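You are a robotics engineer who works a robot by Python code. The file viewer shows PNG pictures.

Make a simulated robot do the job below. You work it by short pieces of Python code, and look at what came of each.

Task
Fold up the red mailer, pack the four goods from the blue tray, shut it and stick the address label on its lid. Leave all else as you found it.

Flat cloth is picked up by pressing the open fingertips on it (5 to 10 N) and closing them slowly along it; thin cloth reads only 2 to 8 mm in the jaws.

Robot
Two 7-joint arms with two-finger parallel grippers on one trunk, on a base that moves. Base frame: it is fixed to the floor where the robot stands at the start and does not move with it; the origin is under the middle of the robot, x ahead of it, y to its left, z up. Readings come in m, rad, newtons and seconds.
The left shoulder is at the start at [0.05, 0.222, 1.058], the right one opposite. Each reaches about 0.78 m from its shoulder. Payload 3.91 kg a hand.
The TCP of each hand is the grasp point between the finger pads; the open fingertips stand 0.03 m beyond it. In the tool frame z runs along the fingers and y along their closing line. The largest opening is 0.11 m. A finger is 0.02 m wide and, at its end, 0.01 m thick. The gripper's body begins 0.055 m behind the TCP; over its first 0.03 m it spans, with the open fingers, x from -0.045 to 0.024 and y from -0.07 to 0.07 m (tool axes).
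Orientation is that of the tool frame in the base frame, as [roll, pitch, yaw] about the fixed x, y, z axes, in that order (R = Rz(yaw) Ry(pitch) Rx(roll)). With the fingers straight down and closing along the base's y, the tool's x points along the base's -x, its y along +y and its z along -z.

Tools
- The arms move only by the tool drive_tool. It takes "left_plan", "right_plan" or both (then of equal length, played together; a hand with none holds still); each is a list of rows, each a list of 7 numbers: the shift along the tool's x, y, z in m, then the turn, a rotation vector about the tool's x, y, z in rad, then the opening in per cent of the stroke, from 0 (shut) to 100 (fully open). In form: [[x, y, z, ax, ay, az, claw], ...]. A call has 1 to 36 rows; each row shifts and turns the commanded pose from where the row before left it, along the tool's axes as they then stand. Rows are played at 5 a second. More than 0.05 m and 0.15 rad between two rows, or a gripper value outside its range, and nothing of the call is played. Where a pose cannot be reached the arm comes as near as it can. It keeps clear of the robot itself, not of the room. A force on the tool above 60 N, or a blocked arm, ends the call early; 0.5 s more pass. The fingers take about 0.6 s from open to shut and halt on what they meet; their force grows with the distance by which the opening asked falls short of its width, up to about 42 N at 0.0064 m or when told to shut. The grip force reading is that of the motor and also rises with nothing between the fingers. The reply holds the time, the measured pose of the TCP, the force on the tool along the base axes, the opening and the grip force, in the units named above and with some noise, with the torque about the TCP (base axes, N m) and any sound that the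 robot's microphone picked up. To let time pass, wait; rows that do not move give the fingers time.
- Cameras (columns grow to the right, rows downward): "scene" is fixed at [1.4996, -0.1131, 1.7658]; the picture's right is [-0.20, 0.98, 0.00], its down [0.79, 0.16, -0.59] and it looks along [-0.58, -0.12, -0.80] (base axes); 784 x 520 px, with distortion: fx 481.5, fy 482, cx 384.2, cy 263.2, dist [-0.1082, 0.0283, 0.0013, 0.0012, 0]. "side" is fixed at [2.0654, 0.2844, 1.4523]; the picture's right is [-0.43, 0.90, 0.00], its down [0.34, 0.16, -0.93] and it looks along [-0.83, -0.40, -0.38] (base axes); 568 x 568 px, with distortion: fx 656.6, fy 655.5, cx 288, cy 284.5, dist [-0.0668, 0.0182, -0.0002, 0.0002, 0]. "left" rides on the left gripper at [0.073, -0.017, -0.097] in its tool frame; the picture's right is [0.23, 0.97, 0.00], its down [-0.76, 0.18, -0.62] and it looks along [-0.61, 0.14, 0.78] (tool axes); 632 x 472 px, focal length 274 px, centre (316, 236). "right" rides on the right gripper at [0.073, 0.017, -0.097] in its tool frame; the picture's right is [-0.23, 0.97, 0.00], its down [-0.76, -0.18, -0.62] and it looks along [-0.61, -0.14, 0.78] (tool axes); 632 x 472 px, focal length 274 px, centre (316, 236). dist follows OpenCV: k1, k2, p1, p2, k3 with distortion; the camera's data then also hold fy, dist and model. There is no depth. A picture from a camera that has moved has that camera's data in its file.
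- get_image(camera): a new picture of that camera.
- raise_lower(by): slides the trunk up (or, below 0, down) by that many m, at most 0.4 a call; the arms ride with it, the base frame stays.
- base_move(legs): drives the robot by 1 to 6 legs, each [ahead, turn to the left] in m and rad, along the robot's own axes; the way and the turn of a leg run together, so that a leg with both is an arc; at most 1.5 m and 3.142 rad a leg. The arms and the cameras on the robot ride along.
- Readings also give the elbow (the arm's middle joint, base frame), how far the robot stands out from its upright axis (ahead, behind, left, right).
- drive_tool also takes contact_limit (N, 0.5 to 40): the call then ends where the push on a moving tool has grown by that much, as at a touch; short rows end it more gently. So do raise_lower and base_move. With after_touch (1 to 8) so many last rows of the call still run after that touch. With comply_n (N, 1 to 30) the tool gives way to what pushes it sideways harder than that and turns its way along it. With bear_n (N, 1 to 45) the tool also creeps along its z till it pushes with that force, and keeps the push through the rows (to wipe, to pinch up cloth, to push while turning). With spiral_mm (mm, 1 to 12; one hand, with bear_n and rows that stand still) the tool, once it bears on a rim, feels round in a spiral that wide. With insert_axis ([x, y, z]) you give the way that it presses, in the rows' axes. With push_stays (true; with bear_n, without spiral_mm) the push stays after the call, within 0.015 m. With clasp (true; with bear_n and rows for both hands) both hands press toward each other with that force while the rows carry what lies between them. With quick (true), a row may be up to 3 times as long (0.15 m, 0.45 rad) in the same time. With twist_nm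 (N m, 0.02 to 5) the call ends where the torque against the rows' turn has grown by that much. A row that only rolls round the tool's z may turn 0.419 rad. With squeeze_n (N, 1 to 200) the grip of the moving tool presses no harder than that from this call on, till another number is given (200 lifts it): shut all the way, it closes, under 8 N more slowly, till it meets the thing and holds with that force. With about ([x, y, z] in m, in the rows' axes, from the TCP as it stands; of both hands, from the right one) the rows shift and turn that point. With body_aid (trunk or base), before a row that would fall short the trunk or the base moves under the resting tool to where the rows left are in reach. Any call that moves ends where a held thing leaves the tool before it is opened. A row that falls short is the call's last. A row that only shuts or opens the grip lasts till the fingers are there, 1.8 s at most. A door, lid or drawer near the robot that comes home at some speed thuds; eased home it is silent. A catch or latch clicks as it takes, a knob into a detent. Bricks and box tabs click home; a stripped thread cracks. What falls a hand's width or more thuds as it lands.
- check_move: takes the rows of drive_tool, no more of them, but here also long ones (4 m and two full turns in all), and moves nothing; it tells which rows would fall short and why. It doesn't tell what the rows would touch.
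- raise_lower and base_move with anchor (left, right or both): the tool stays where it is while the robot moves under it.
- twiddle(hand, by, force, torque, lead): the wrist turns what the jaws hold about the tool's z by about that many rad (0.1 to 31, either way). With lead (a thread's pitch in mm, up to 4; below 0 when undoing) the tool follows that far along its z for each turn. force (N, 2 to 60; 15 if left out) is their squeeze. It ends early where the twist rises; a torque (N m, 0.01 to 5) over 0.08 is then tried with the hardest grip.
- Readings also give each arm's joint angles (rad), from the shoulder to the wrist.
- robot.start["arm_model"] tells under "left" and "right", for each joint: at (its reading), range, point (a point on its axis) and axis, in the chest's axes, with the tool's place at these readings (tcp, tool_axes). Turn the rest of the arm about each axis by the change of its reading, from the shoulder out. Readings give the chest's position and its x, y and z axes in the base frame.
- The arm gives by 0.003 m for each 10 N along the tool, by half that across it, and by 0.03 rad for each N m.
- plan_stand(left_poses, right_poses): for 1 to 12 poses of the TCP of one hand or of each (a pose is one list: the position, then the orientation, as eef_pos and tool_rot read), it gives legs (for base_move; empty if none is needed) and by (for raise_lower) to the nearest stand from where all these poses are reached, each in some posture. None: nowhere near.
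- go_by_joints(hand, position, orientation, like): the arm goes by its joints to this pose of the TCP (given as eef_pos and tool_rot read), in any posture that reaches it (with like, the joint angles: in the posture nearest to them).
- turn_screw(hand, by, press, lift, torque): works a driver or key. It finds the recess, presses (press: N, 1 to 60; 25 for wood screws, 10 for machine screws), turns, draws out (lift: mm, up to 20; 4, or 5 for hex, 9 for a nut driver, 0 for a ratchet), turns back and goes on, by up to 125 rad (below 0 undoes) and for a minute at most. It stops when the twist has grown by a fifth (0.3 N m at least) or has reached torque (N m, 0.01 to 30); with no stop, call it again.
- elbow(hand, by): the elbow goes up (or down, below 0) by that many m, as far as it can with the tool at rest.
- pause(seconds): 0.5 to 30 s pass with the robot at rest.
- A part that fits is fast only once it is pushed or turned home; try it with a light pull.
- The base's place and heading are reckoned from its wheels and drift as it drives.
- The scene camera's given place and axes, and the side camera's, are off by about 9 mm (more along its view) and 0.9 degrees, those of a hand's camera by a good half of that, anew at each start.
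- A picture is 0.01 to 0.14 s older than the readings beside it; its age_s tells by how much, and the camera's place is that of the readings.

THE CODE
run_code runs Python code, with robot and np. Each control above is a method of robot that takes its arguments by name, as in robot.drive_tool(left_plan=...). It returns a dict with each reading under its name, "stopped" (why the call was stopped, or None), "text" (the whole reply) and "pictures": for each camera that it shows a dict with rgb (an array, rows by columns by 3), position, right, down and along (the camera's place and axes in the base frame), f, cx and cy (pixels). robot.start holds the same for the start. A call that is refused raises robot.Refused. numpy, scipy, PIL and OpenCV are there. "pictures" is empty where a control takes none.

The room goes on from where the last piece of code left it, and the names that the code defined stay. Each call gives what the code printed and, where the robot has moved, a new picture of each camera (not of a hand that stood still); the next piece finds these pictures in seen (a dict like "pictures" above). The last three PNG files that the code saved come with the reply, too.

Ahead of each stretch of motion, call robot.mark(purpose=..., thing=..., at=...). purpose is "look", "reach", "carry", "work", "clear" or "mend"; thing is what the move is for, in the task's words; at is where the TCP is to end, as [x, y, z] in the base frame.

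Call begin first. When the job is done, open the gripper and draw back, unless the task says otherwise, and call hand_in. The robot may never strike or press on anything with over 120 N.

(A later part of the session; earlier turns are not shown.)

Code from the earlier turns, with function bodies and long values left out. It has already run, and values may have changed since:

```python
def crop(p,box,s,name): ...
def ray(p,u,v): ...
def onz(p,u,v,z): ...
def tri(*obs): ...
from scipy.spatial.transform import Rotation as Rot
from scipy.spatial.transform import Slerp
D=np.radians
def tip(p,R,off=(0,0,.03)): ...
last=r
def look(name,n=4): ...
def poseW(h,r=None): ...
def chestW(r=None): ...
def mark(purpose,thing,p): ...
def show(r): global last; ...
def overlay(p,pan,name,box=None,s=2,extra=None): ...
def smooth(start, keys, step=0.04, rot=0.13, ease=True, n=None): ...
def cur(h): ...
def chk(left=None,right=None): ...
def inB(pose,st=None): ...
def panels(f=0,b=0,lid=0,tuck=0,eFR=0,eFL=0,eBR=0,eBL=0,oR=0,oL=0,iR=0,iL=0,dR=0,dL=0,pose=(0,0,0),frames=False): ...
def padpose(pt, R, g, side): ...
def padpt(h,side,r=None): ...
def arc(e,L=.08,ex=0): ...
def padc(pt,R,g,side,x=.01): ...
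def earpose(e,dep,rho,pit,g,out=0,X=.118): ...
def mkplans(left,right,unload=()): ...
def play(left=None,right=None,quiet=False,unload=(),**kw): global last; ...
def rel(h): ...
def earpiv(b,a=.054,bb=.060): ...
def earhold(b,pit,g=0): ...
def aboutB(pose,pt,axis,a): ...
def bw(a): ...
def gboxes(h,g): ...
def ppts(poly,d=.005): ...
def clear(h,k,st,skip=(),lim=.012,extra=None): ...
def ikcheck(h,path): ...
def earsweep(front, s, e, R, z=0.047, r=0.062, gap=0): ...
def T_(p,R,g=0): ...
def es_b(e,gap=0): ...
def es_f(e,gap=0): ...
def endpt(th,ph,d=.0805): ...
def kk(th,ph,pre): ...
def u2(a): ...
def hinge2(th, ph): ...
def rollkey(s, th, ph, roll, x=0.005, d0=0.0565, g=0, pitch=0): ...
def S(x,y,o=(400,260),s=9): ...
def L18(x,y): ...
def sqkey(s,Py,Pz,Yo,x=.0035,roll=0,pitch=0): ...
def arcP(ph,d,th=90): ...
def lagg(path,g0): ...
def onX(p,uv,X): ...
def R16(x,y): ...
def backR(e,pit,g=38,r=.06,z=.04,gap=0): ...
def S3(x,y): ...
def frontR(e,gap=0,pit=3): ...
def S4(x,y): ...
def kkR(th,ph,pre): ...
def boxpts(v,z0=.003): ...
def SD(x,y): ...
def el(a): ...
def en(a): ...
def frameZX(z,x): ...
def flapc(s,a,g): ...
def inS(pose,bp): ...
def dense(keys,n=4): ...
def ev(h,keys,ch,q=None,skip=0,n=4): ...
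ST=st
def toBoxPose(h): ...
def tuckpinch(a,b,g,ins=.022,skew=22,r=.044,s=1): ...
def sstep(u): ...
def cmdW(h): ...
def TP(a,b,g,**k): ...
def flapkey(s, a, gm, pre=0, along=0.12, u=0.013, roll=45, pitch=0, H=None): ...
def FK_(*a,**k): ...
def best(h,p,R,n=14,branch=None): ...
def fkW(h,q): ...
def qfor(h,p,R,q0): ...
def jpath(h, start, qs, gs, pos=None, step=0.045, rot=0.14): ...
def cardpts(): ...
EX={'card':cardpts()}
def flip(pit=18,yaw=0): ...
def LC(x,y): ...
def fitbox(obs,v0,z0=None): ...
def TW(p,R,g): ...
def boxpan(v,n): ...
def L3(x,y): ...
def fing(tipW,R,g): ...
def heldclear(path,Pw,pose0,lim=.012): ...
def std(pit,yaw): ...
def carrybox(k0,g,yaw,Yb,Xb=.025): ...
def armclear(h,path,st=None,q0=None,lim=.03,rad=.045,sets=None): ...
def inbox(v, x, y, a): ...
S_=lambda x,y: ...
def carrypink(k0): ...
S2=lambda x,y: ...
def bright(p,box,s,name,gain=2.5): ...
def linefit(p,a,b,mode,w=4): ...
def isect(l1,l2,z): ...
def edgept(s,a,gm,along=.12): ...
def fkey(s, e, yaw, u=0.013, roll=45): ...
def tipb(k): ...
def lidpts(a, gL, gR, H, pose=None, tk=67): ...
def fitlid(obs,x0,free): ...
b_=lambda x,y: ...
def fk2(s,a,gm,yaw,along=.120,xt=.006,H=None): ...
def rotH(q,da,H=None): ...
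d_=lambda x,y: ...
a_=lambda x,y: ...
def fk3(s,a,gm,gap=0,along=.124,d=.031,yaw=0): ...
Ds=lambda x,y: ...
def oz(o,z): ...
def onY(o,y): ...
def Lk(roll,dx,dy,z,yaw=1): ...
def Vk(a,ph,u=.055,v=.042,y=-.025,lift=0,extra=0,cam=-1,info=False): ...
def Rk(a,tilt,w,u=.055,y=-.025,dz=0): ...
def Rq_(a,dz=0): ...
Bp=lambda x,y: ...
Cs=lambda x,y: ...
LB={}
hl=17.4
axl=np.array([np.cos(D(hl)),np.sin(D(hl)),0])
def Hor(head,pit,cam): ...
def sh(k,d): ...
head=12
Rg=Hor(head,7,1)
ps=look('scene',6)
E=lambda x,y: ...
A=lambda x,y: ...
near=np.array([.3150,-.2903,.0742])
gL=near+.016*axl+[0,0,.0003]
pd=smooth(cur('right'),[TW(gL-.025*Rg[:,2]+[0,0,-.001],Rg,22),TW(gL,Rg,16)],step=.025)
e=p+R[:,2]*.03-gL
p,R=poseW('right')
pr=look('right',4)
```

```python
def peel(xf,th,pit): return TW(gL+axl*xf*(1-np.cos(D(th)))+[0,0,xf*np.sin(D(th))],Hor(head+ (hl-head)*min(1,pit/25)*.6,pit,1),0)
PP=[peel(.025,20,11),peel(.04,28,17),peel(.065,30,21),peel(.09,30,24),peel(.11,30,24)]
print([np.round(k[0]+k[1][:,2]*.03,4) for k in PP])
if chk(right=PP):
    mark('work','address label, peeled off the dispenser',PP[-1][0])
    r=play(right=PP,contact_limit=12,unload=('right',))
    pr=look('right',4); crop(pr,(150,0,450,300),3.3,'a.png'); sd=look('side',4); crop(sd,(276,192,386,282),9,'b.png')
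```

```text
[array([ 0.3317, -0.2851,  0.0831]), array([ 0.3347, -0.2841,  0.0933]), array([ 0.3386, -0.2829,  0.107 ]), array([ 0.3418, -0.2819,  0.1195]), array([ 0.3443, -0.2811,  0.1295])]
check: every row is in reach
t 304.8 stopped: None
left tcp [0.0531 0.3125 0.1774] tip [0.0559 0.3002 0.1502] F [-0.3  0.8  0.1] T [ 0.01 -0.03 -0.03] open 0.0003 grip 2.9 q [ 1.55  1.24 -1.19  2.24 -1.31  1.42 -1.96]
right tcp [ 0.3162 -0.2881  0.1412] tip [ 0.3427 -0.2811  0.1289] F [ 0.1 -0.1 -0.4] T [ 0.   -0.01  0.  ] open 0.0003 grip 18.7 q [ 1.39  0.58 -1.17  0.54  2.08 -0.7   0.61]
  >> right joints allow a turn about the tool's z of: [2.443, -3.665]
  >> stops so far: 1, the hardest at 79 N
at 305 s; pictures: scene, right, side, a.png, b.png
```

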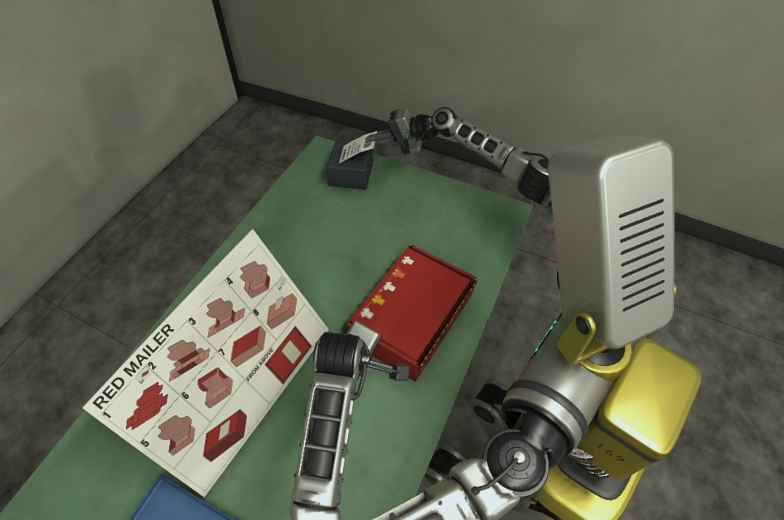

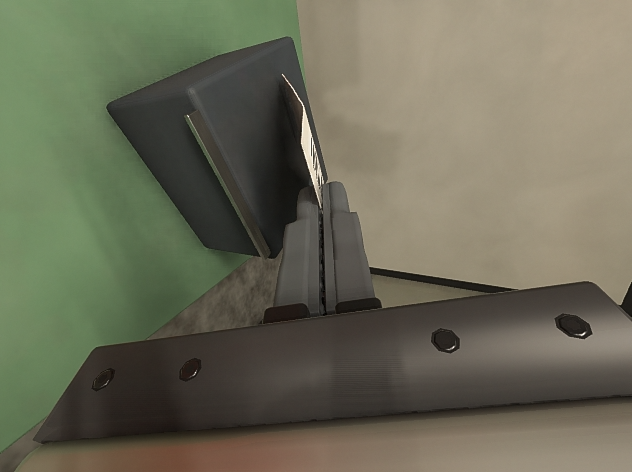

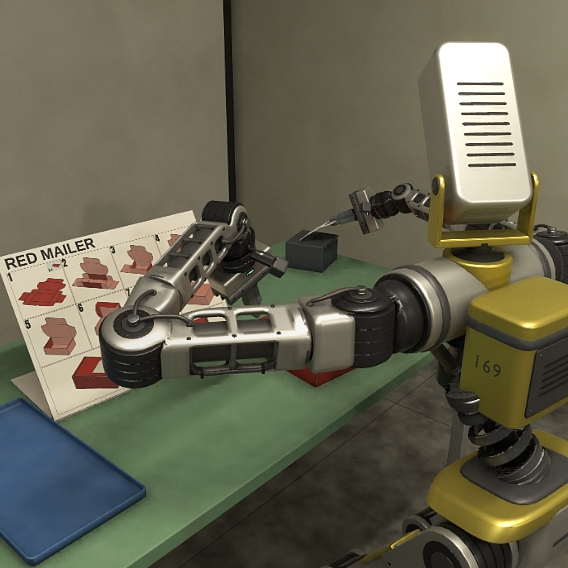

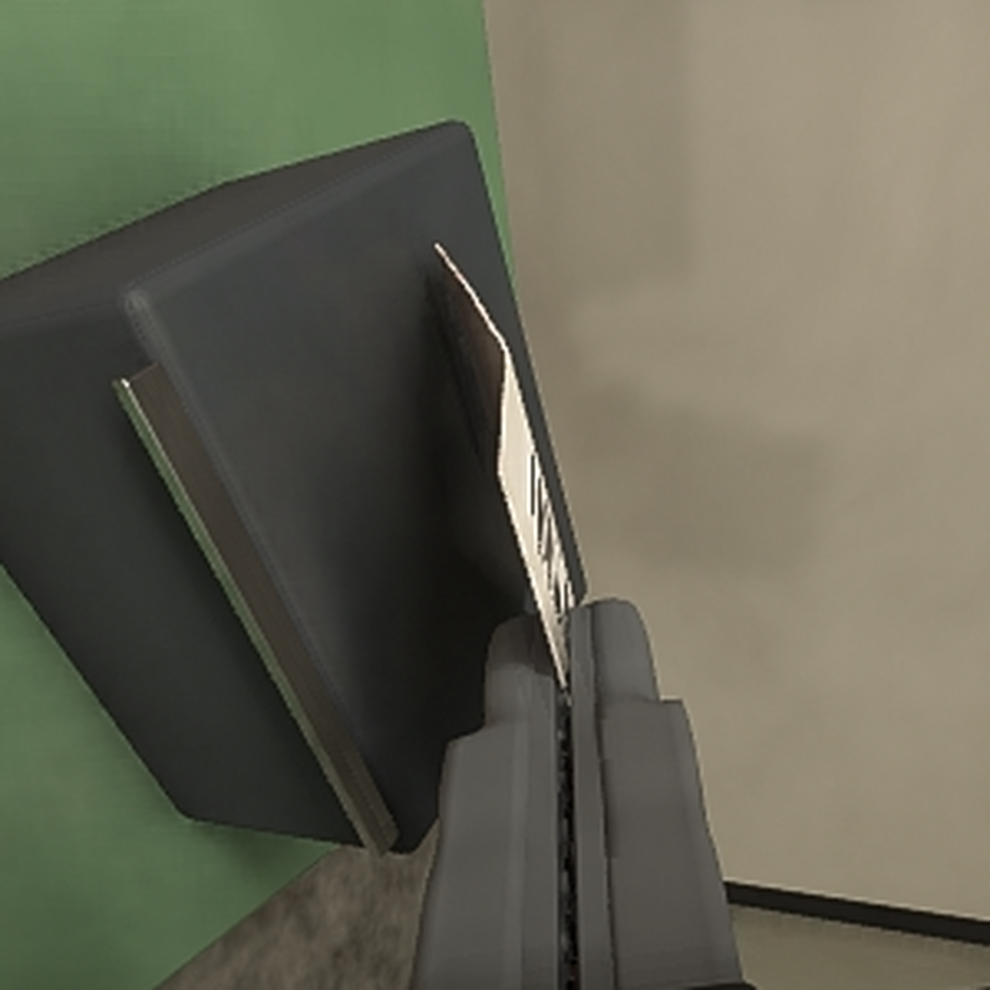

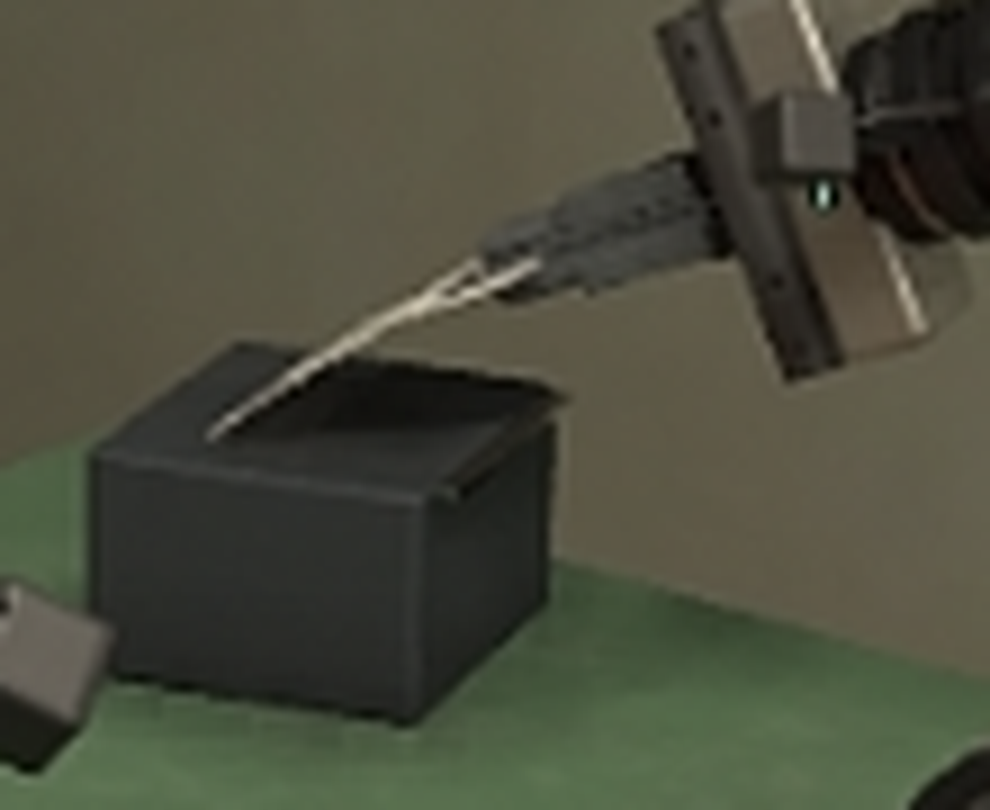

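```python
p,R=poseW('right'); t0=p+R[:,2]*.03
up=smooth(cur('right'),[TW(t0+[-.004,0,.02],Hor(14,22,1),0),TW(t0+[-.04,.02,.04],Hor(12,20,1),0)],step=.03)
def Lp(x,y,z,g,tilt=22,yaw=-90): return T_([x,y,z],flip(tilt,yaw),g)
for back in(.12,.14,.17):
    hp=-5.8-5.4; Rp_=Hor(hp,20,1); tp=inB((np.array([-.044,-.0195,.091]),np.eye(3)))[0]
    car=smooth(up[-1],[sh(TW(tp+[.015,-.02,.07],Rp_,0),back),sh(TW(tp,Rp_,0),back),sh(TW(tp+[-.05,0,.02],Rp_,0),back)],step=.045,rot=.14)
    t=ikcheck('right',up+car); print(np.round(t[-1][0],2)); chk(right=up+car)
    lp=smooth(cur('left'),[sh(Lp(.02,.03,.14,28),back),sh(Lp(.02,-.0195,.081,28),back),sh(Lp(0,-.045,.081,64),back)],step=.045,rot=.14)
    t=ikcheck('left',lp); print(len(lp),np.round(t[-1][0],2)); chk(left=lp)
```

```text
right ik err 0.0002 min margins [1.38 0.47 1.31 0.11 0.85 0.3  0.51] at [19 19  5 19  0 15 10]
[ 0.23  0.06 -0.89  2.41 -0.66 -1.59  2.16]
check: every row is in reach
left ik err 0.0002 min margins [1.23 0.61 0.96 0.31 1.51 0.55 1.1 ] at [12 16 16  0  4  3  0]
17 [ 1.65  0.21 -1.61  1.25 -1.33  1.23 -0.44]
check: every row is in reach
right ik err 0.0002 min margins [1.45 0.49 1.31 0.16 0.85 0.33 0.51] at [18 18  5 18  0 14  9]
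[ 0.3   0.09 -0.86  2.36 -0.58 -1.59  2.21]
check: every row is in reach
left ik err 0.0 min margins [1.23 0.57 0.96 0.32 1.5  0.55 1.1 ] at [12 16 16  0  4  3  0]
17 [ 1.64  0.16 -1.6   1.13 -1.31  1.24 -0.52]
check: every row is in reach
right ik err 0.0002 min margins [1.54 0.52 1.31 0.24 0.85 0.41 0.53] at [18 18  5 18  0 14 10]
[ 0.39  0.12 -0.83  2.27 -0.49 -1.56  2.25]
check: every row is in reach
left ik err 0.0001 min margins [1.23 0.48 0.97 0.33 1.5  0.55 1.09] at [12 16 16  0  3  3  0]
17 [ 1.63  0.08 -1.6   0.9  -1.28  1.28 -0.65]
check: every row is in reach
at 305 s; pictures: scene, side
```

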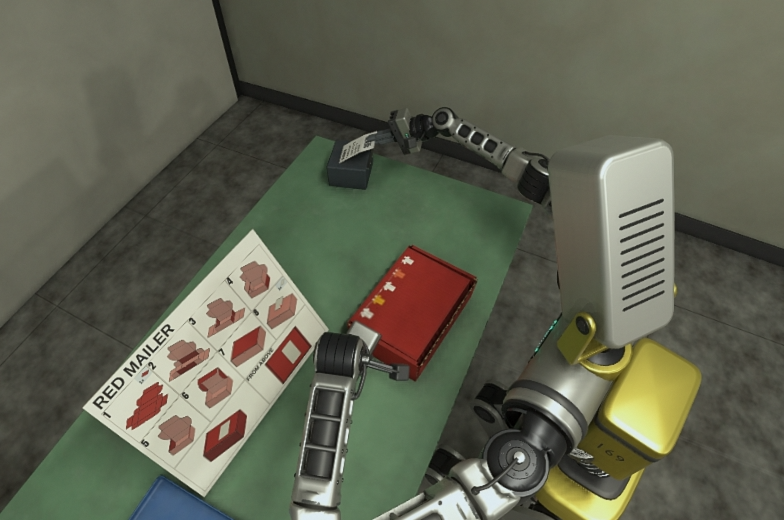

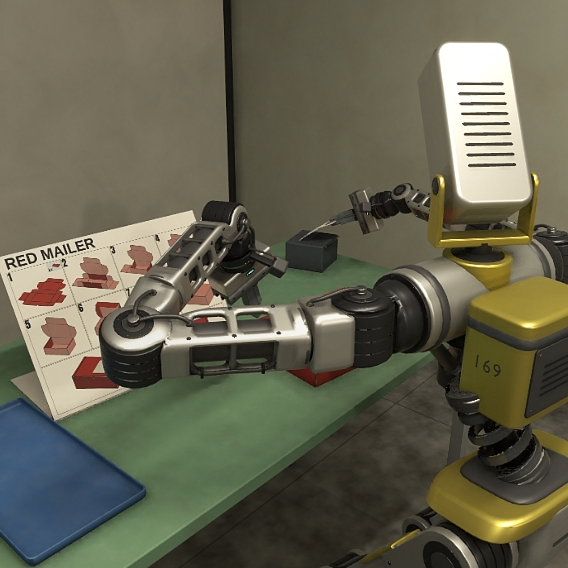

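```python
tp=inB((np.array([-.044,-.0195,.091]),np.eye(3)))[0]
mark('carry','address label to the mailer lid',tip(tp,Hor(-11.2,20,1))[0])
r=play(right=up,quiet=True)
sd=look('side',3); crop(sd,(276,170,406,282),8,'a.png')
if not r['stopped']:
    r=robot.base_move(legs=[[-.16,0]]); show(r); print([l for l in r['text'].split('\n') if 'robot x' in l or 'short' in l]); print(chestW()[0])
pr=look('right',4); ps=look('scene',6); sd=look('side',6); pl=look('left',4)
crop(ps,(380,90,500,210),8,'b.png'); crop(pr,(200,0,440,260),3.8,'c.png')
```

```text
t 307.8 stopped: None
left tcp [-0.1007  0.3494  0.1771] tip [-0.0979  0.3372  0.1499] F [-0.1 -0.7  0.8] T [-0.    0.01  0.03] open 0.0003 grip 3.4 q [ 1.55  1.24 -1.19  2.24 -1.31  1.42 -1.96]
right tcp [ 0.1186 -0.229   0.18  ] tip [ 0.1462 -0.2229  0.1698] F [-0.  -0.3  0.5] T [ 0.02  0.04 -0.01] open 0.0003 grip 19.2 q [ 1.44  0.87 -1.39  1.11  1.95 -0.44  1.05]
  >> stops so far: 1, the hardest at 79 N
['robot x, y, heading: [1.1962, 0.3226, -2.064]']
[-0.4933  0.2336  0.2575]
at 308 s; pictures: scene, right, left, side, a.png, b.png, c.png
```

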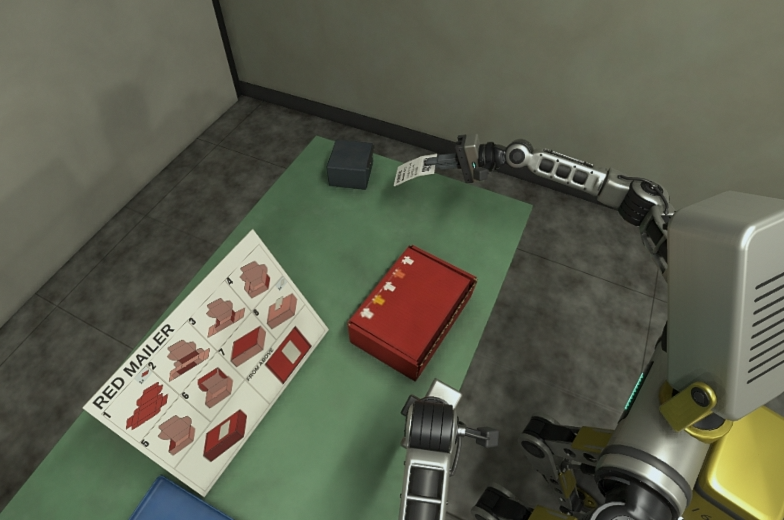

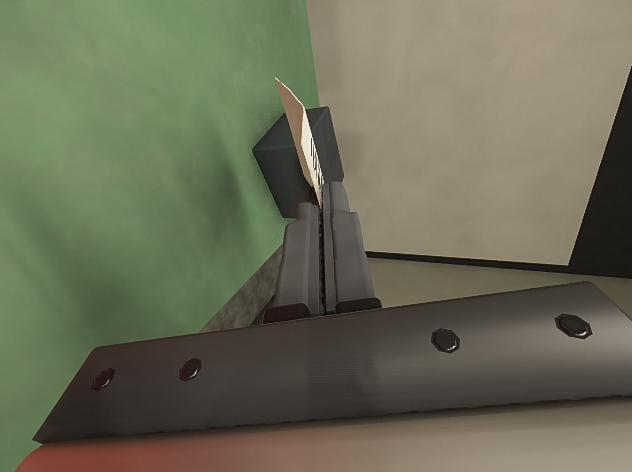

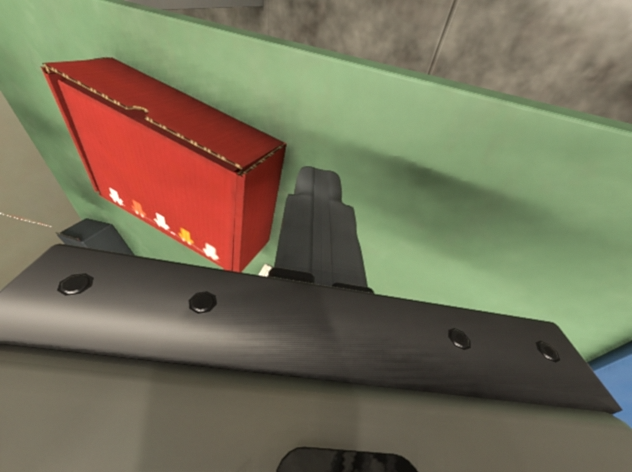

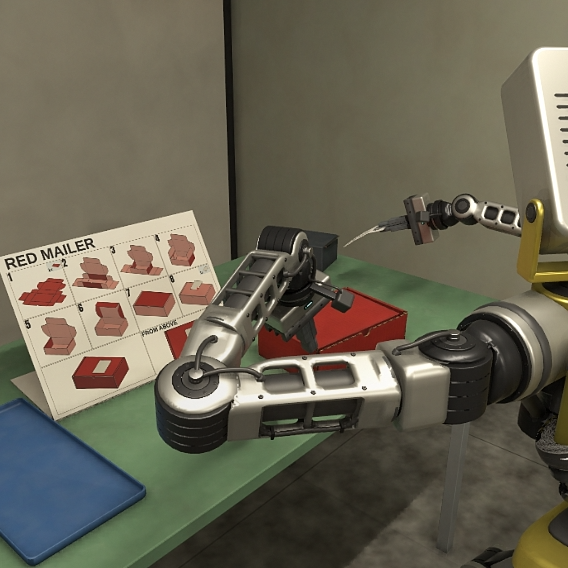

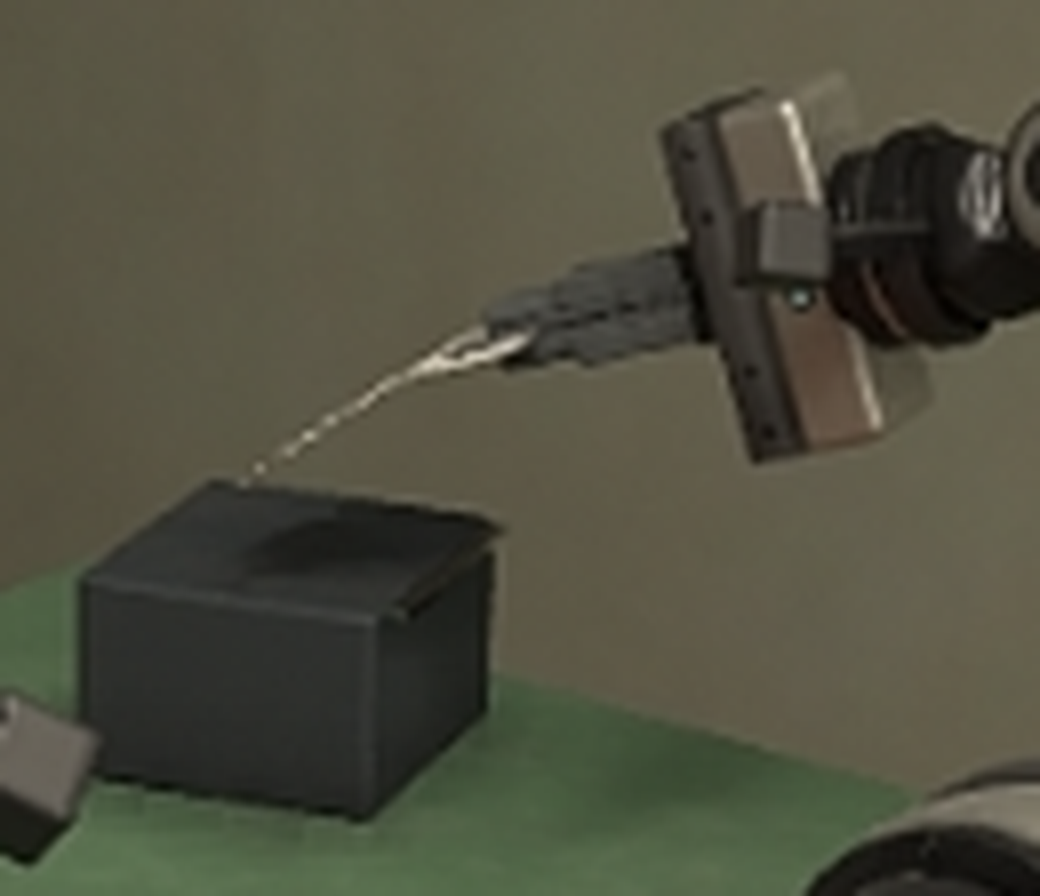

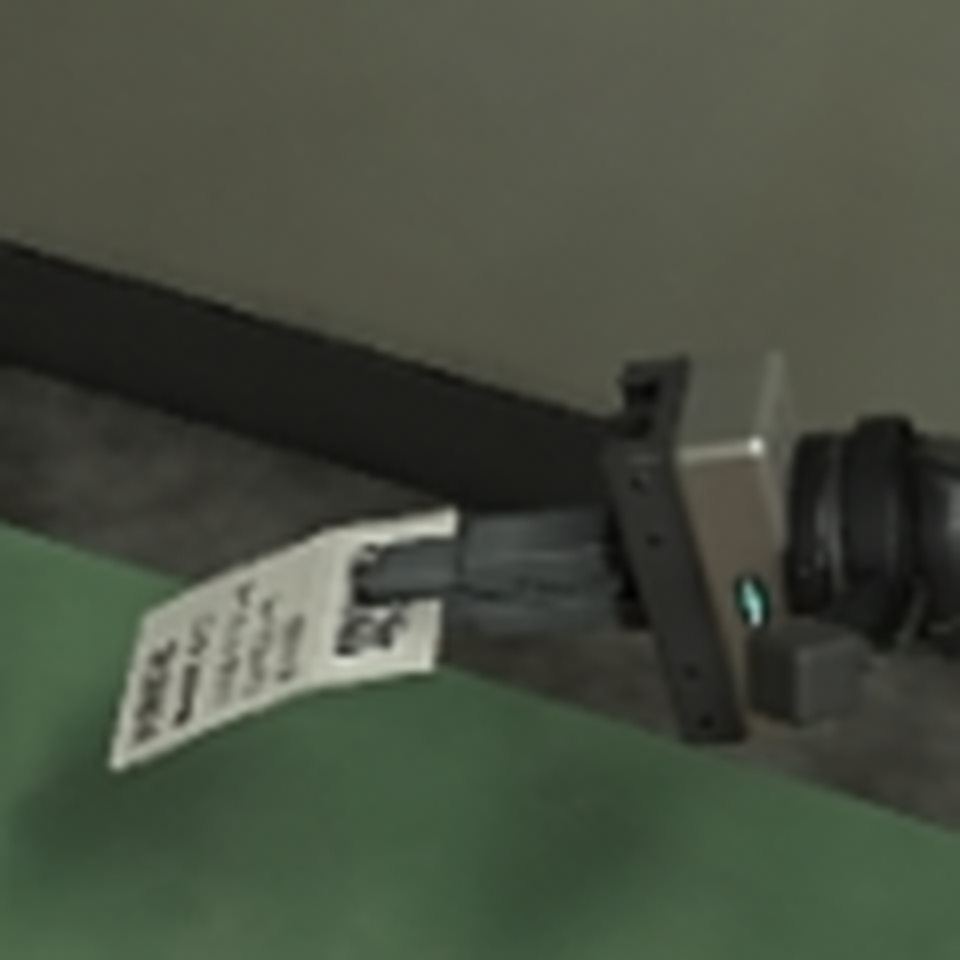

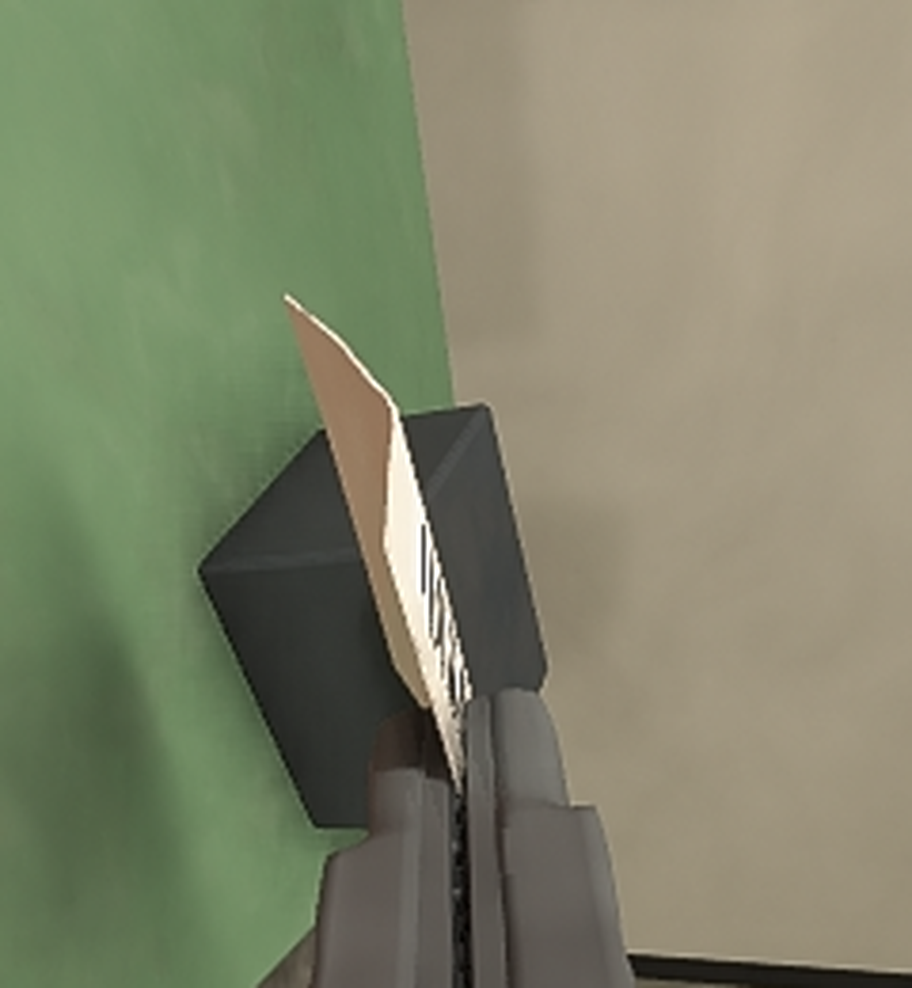

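```python
A=lambda x,y:(ps,*S(x,y,(380,90),8)); E=lambda x,y:(pr,*S(x,y,(200,0),3.8))
p,R=poseW('right'); LT={}
for n,o in {'farL':[A(111,771),E(286,296)],'kinkL':[A(308,684),E(391,403)],'nearL':[A(434,668),E(385,548)],'farR':[A(148,611),E(395,672)]}.items():
    P_,e=tri(*o); LT[n]=R.T@(P_-p); print(n,np.round(P_,4),'tool',np.round(LT[n],4),e)
o,d=ray(*A(459,508)); tt=((p-o)@R[:,1])/(d@R[:,1]); print('nearR tool',np.round(R.T@(o+d*tt-p),4))
o,d=ray(*A(434,668)); tt=((p-o)@R[:,1])/(d@R[:,1]); print('nearL tool',np.round(R.T@(o+d*tt-p),4))
pan={k:v for k,v in panels(**ST).items() if k in('oL','oR','front','lid')}
overlay(pl,pan,'a.png',box=(20,30,320,290),s=3.4); overlay(ps,pan,'b.png',box=(335,230,495,390),s=6.2); overlay(sd,pan,'c.png',box=(240,270,430,390),s=5.2)
```

```text
farL [ 0.2151 -0.1632  0.115 ] tool [ 0.0434 -0.0242  0.1241] [0.0, 0.0]
kinkL [ 0.1585 -0.1821  0.1593] tool [ 0.0373 -0.0028  0.0532] [0.0004, 0.0004]
nearL [ 0.1231 -0.1937  0.1721] tool [ 0.0335 -0.0034  0.0139] [0.0005, 0.0005]
farR [ 0.2379 -0.2385  0.1123] tool [-0.0351 -0.0246  0.1306] [0.0002, 0.0002]
nearR tool [-0.0378  0.      0.0182]
nearL tool [ 0.0384 -0.      0.0121]
at 308 s; pictures: a.png, b.png, c.png
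```

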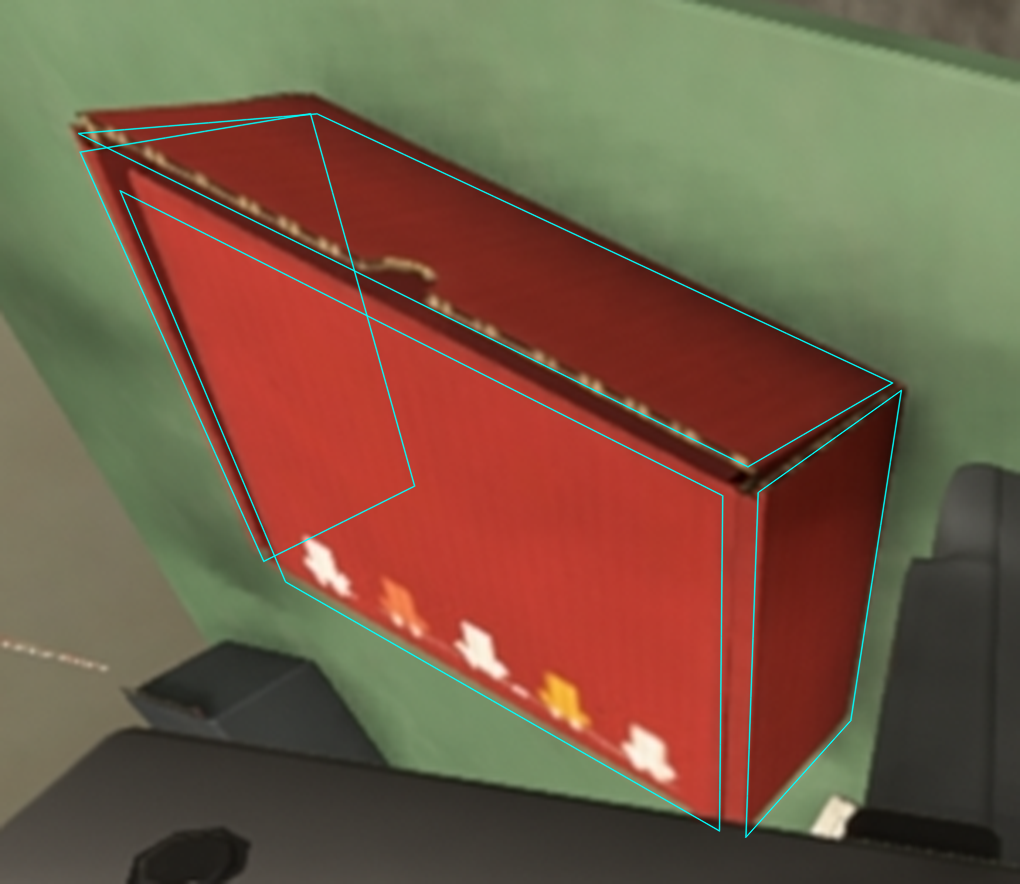

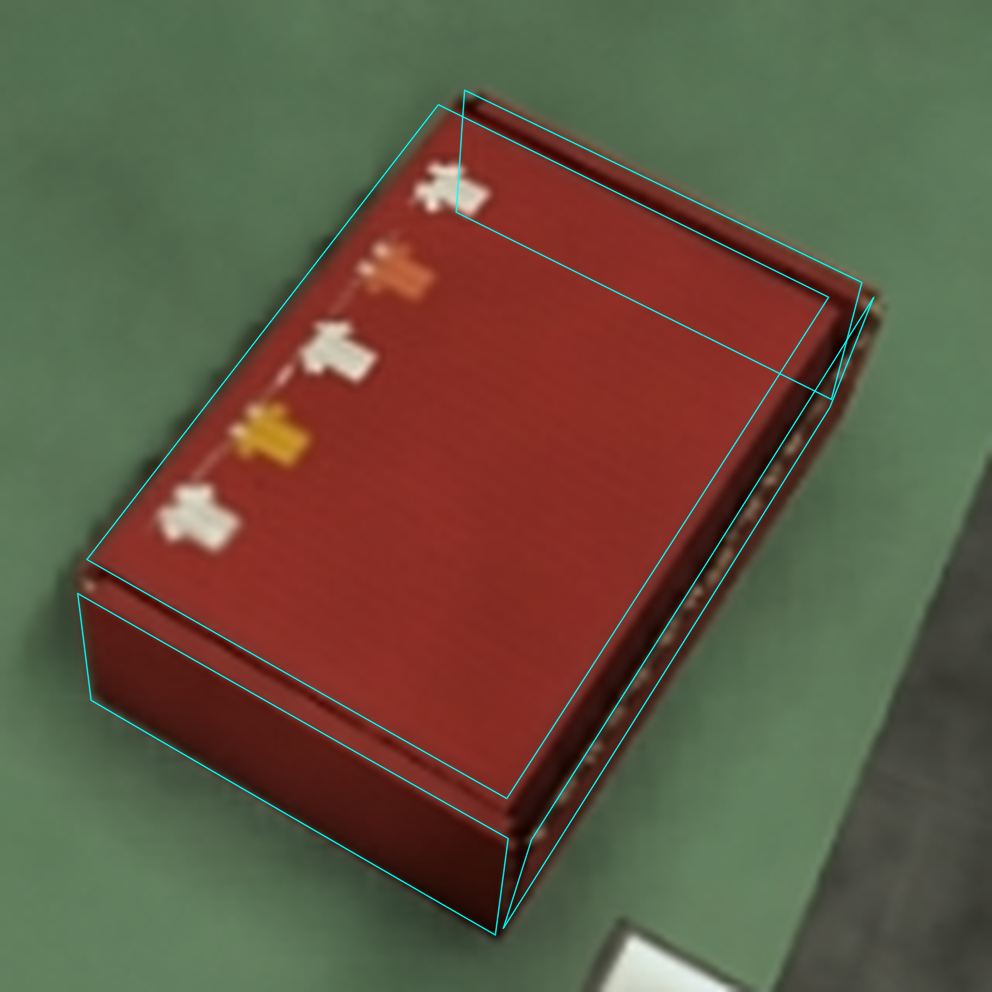

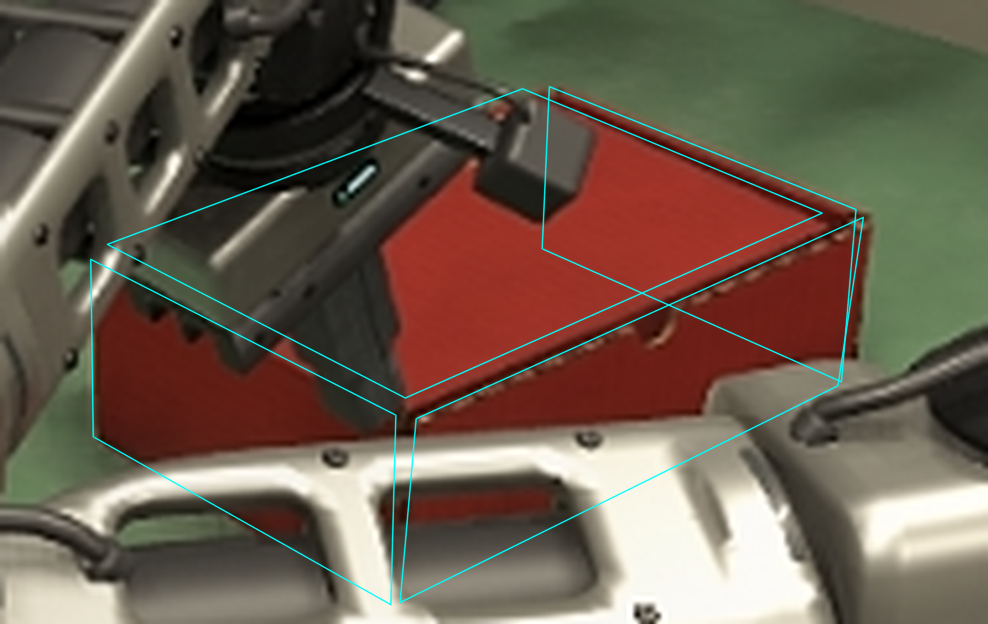

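```python
ST['pose']=(.038,.1003,-6.5); YL=-.0195
Rl_=Hor(-4.7,20,1)
def Rt_(x,z,g=0,y=YL-.001,R=None): return T_([x,y,z],Rl_ if R is None else R,g)
car=smooth(cur('right'),[TW([.085,-.09,.172],Hor(2,20,1),0),T_([-.02,YL-.045,.163],Hor(-3,20,1),0),Rt_(-.0265,.146)],step=.04,rot=.12)
lp=smooth(cur('left'),[T_([-.05,.16,.15],Slerp([0,1],Rot.from_matrix([toBoxPose('left')[1],flip(22,-90)]))(.55).as_matrix(),0),Lp(.037,.035,.135,0)],step=.045,rot=.14)
n=max(len(car),len(lp))
car=smooth(cur('right'),[TW([.085,-.09,.172],Hor(2,20,1),0),T_([-.02,YL-.045,.163],Hor(-3,20,1),0),Rt_(-.0265,.146)],n=n)
def hpts(h,k):
    p,R,g=k; return np.vstack([np.array([[x,y,z] for x in np.linspace(*b[:2],4) for y in np.linspace(*b[2:4],6) for z in np.linspace(*b[4:],5)])@R.T+p for b in gboxes(h,g).values()])
from scipy.spatial import cKDTree
def hh(kl,kr): return cKDTree(hpts('left',kl)).query(hpts('right',kr))[0].min()
print(len(car),len(lp),'hands',round(min(hh(a,b) for a,b in zip(lp,car)),3),'at press',round(hh(Lp(.037,YL,.083,0),Rt_(-.0435,.0903)),3))
for h,pa in(('left',lp),('right',car)):
    for i,k in enumerate(pa):
        c=clear(h,k,ST,lim=.025,extra=EX)
        if c: print(h,i,c)
if chk(left=lp,right=car):
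    r=play(left=lp,right=car); rel('left'); rel('right')
    pl=look('left',4); pr=look('right',4); ps=look('scene',4)
    tgt=np.array([inB((np.array([x,YL+y,.079]),np.eye(3)))[0] for x,y in((-.06,.038),(-.06,-.038),(.056,-.038),(.056,.038))])
    pan={'t':tgt,'lid':panels(**ST)['lid']}; overlay(pl,pan,'a.png',s=1.6); overlay(pr,pan,'b.png',s=1.6)
```

```text
13 13 hands 0.062 at press 0.059
check: every row is in reach
t 311.5 stopped: None
left tcp [0.0804 0.1416 0.1618] tip [0.0791 0.1304 0.1341] F [ 0.4 -0.2  0. ] T [0.01 0.02 0.  ] open 0.0003 grip 3.6 q [ 1.64  0.24 -1.39  0.92 -1.37  1.49 -0.76]
right tcp [-0.0169  0.087   0.1543] tip [0.0108 0.0815 0.1441] F [-0.4 -0.4 -0.7] T [-0.   -0.02 -0.01] open 0.0003 grip 18.4 q [ 0.91  0.31 -1.07  2.1  -0.12 -1.66  2.64]
  >> left joints allow a turn about the tool's z of: [2.269, -3.84]
  >> right joints allow a turn about the tool's z of: [0.873, -6.283]
  >> stops so far: 1, the hardest at 79 N
left tip in blank [0.0374 0.0345 0.1341] yaw,pitch,roll [ 89.9 -22.1   0. ]
right tip in blank [-0.0249 -0.0218  0.1441] yaw,pitch,roll [-94.9  -0.1  69.9]
at 311 s; pictures: scene, right, left, side, a.png, b.png
```

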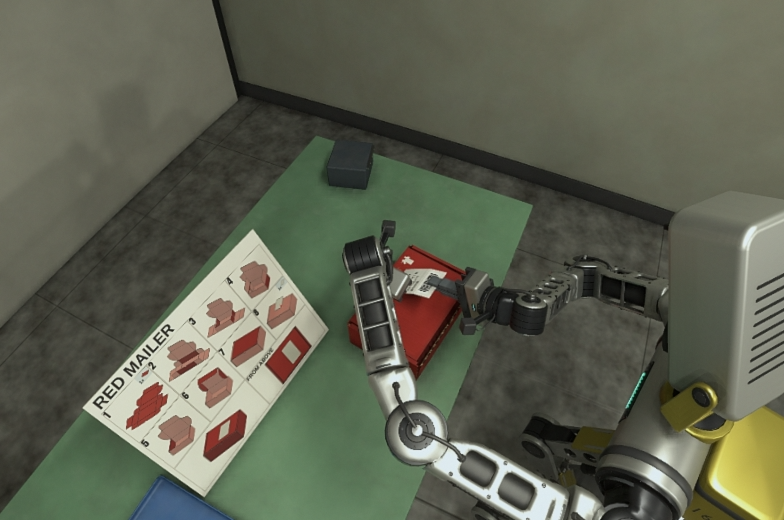

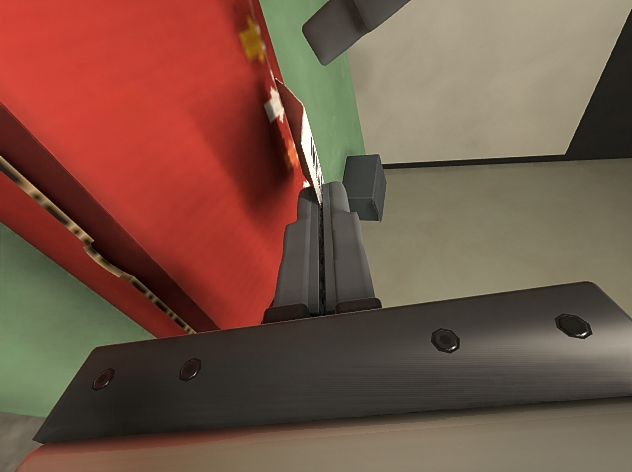

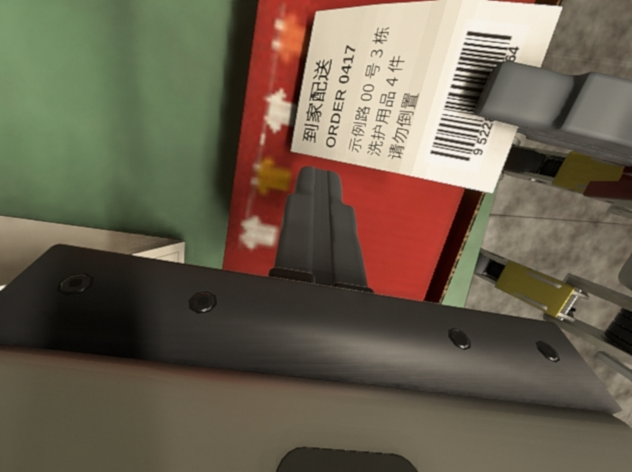

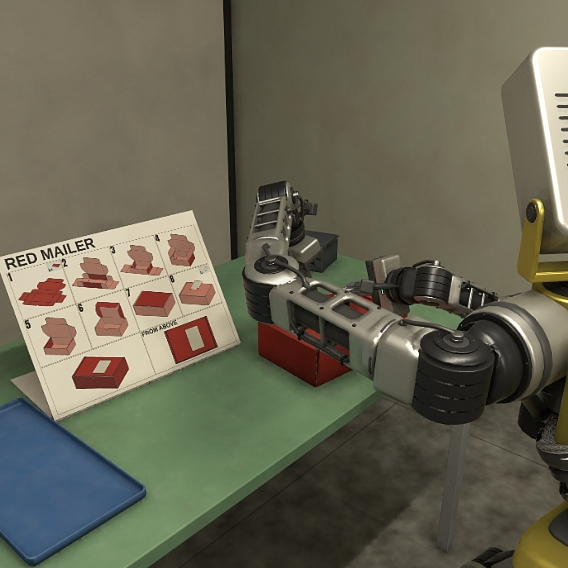

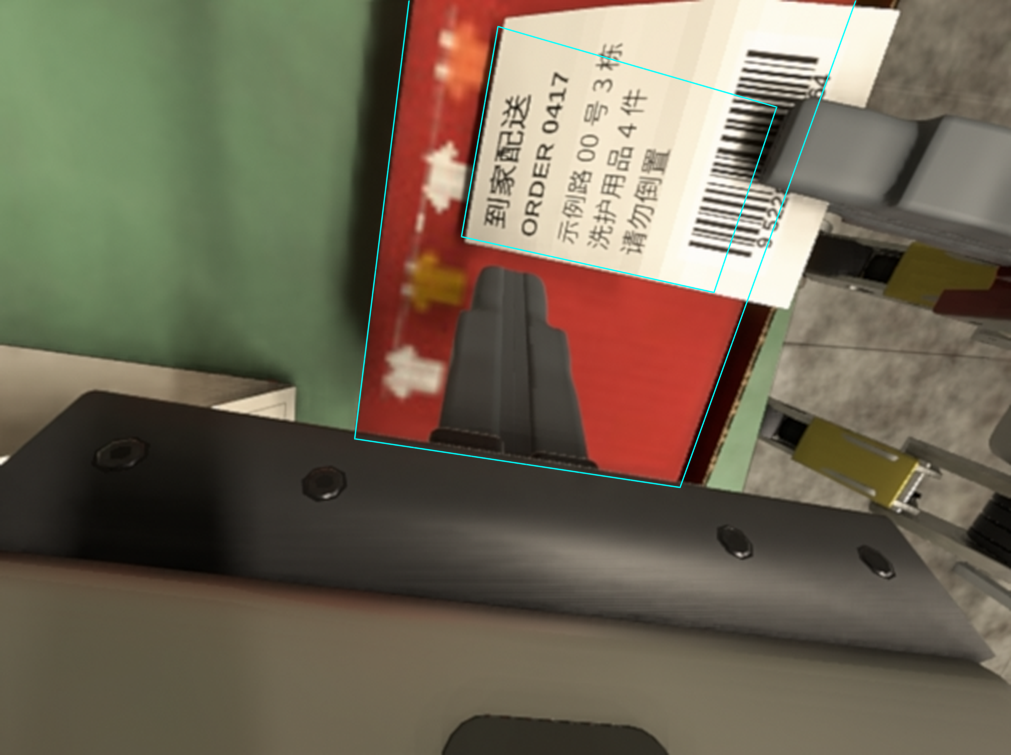

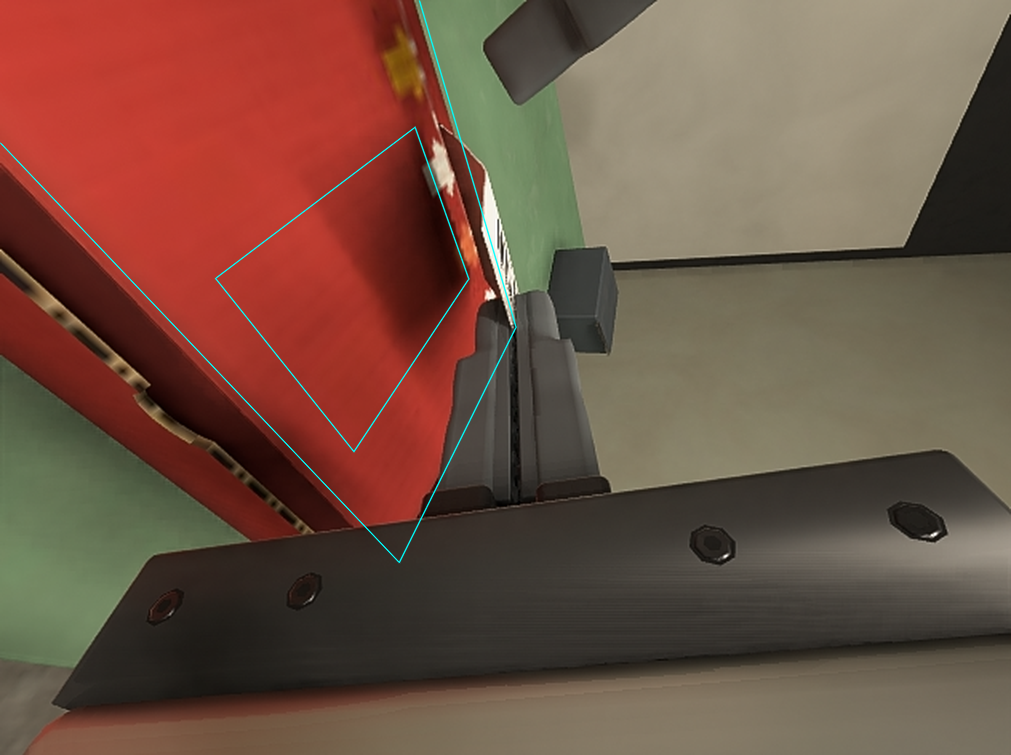

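```python
PR=[Rt_(x,z) for x,z in((-.0262,.140),(-.0275,.133),(-.033,.124),(-.0385,.112),(-.042,.100),(-.0433,.0935),(-.0435,.0915))]
PL=smooth(cur('left'),[Lp(.037,.0,.122,0),Lp(.037,YL-.007,.093,0)],n=len(PR))
if chk(left=PL,right=PR):
    r=play(left=PL,right=PR); rel('left'); rel('right')
    pl=look('left',4); pr=look('right',4)
    overlay(pl,pan,'a.png',s=1.6); crop(pr,(180,0,480,300),3.3,'b.png')
```

```text
check: every row is in reach
t 313.2 stopped: None
left tcp [0.0725 0.0811 0.1213] tip [0.0712 0.0699 0.0935] F [ 0.2 -0.1  0.1] T [-0.04  0.03 -0.01] open 0.0003 grip 2.6 q [ 1.58  0.05 -1.42  0.77 -1.41  1.4  -0.76]
right tcp [-0.0338  0.0919  0.1033] tip [-0.0062  0.0864  0.0931] F [ 0.6  0.4 -0.1] T [ 0.   -0.01  0.  ] open 0.0003 grip 18.3 q [ 0.69  0.3  -1.06  2.11 -0.31 -1.57  2.62]
  >> left joints allow a turn about the tool's z of: [2.094, -3.84]
  >> right joints allow a turn about the tool's z of: [0.873, -6.283]
  >> stops so far: 1, the hardest at 79 N
left tip in blank [ 0.0364 -0.0264  0.0935] yaw,pitch,roll [ 89.9 -22.1   0.1]
right tip in blank [-0.0423 -0.0189  0.0931] yaw,pitch,roll [-94.9  -0.   69.9]
at 313 s; pictures: scene, right, left, side, a.png, b.png
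```

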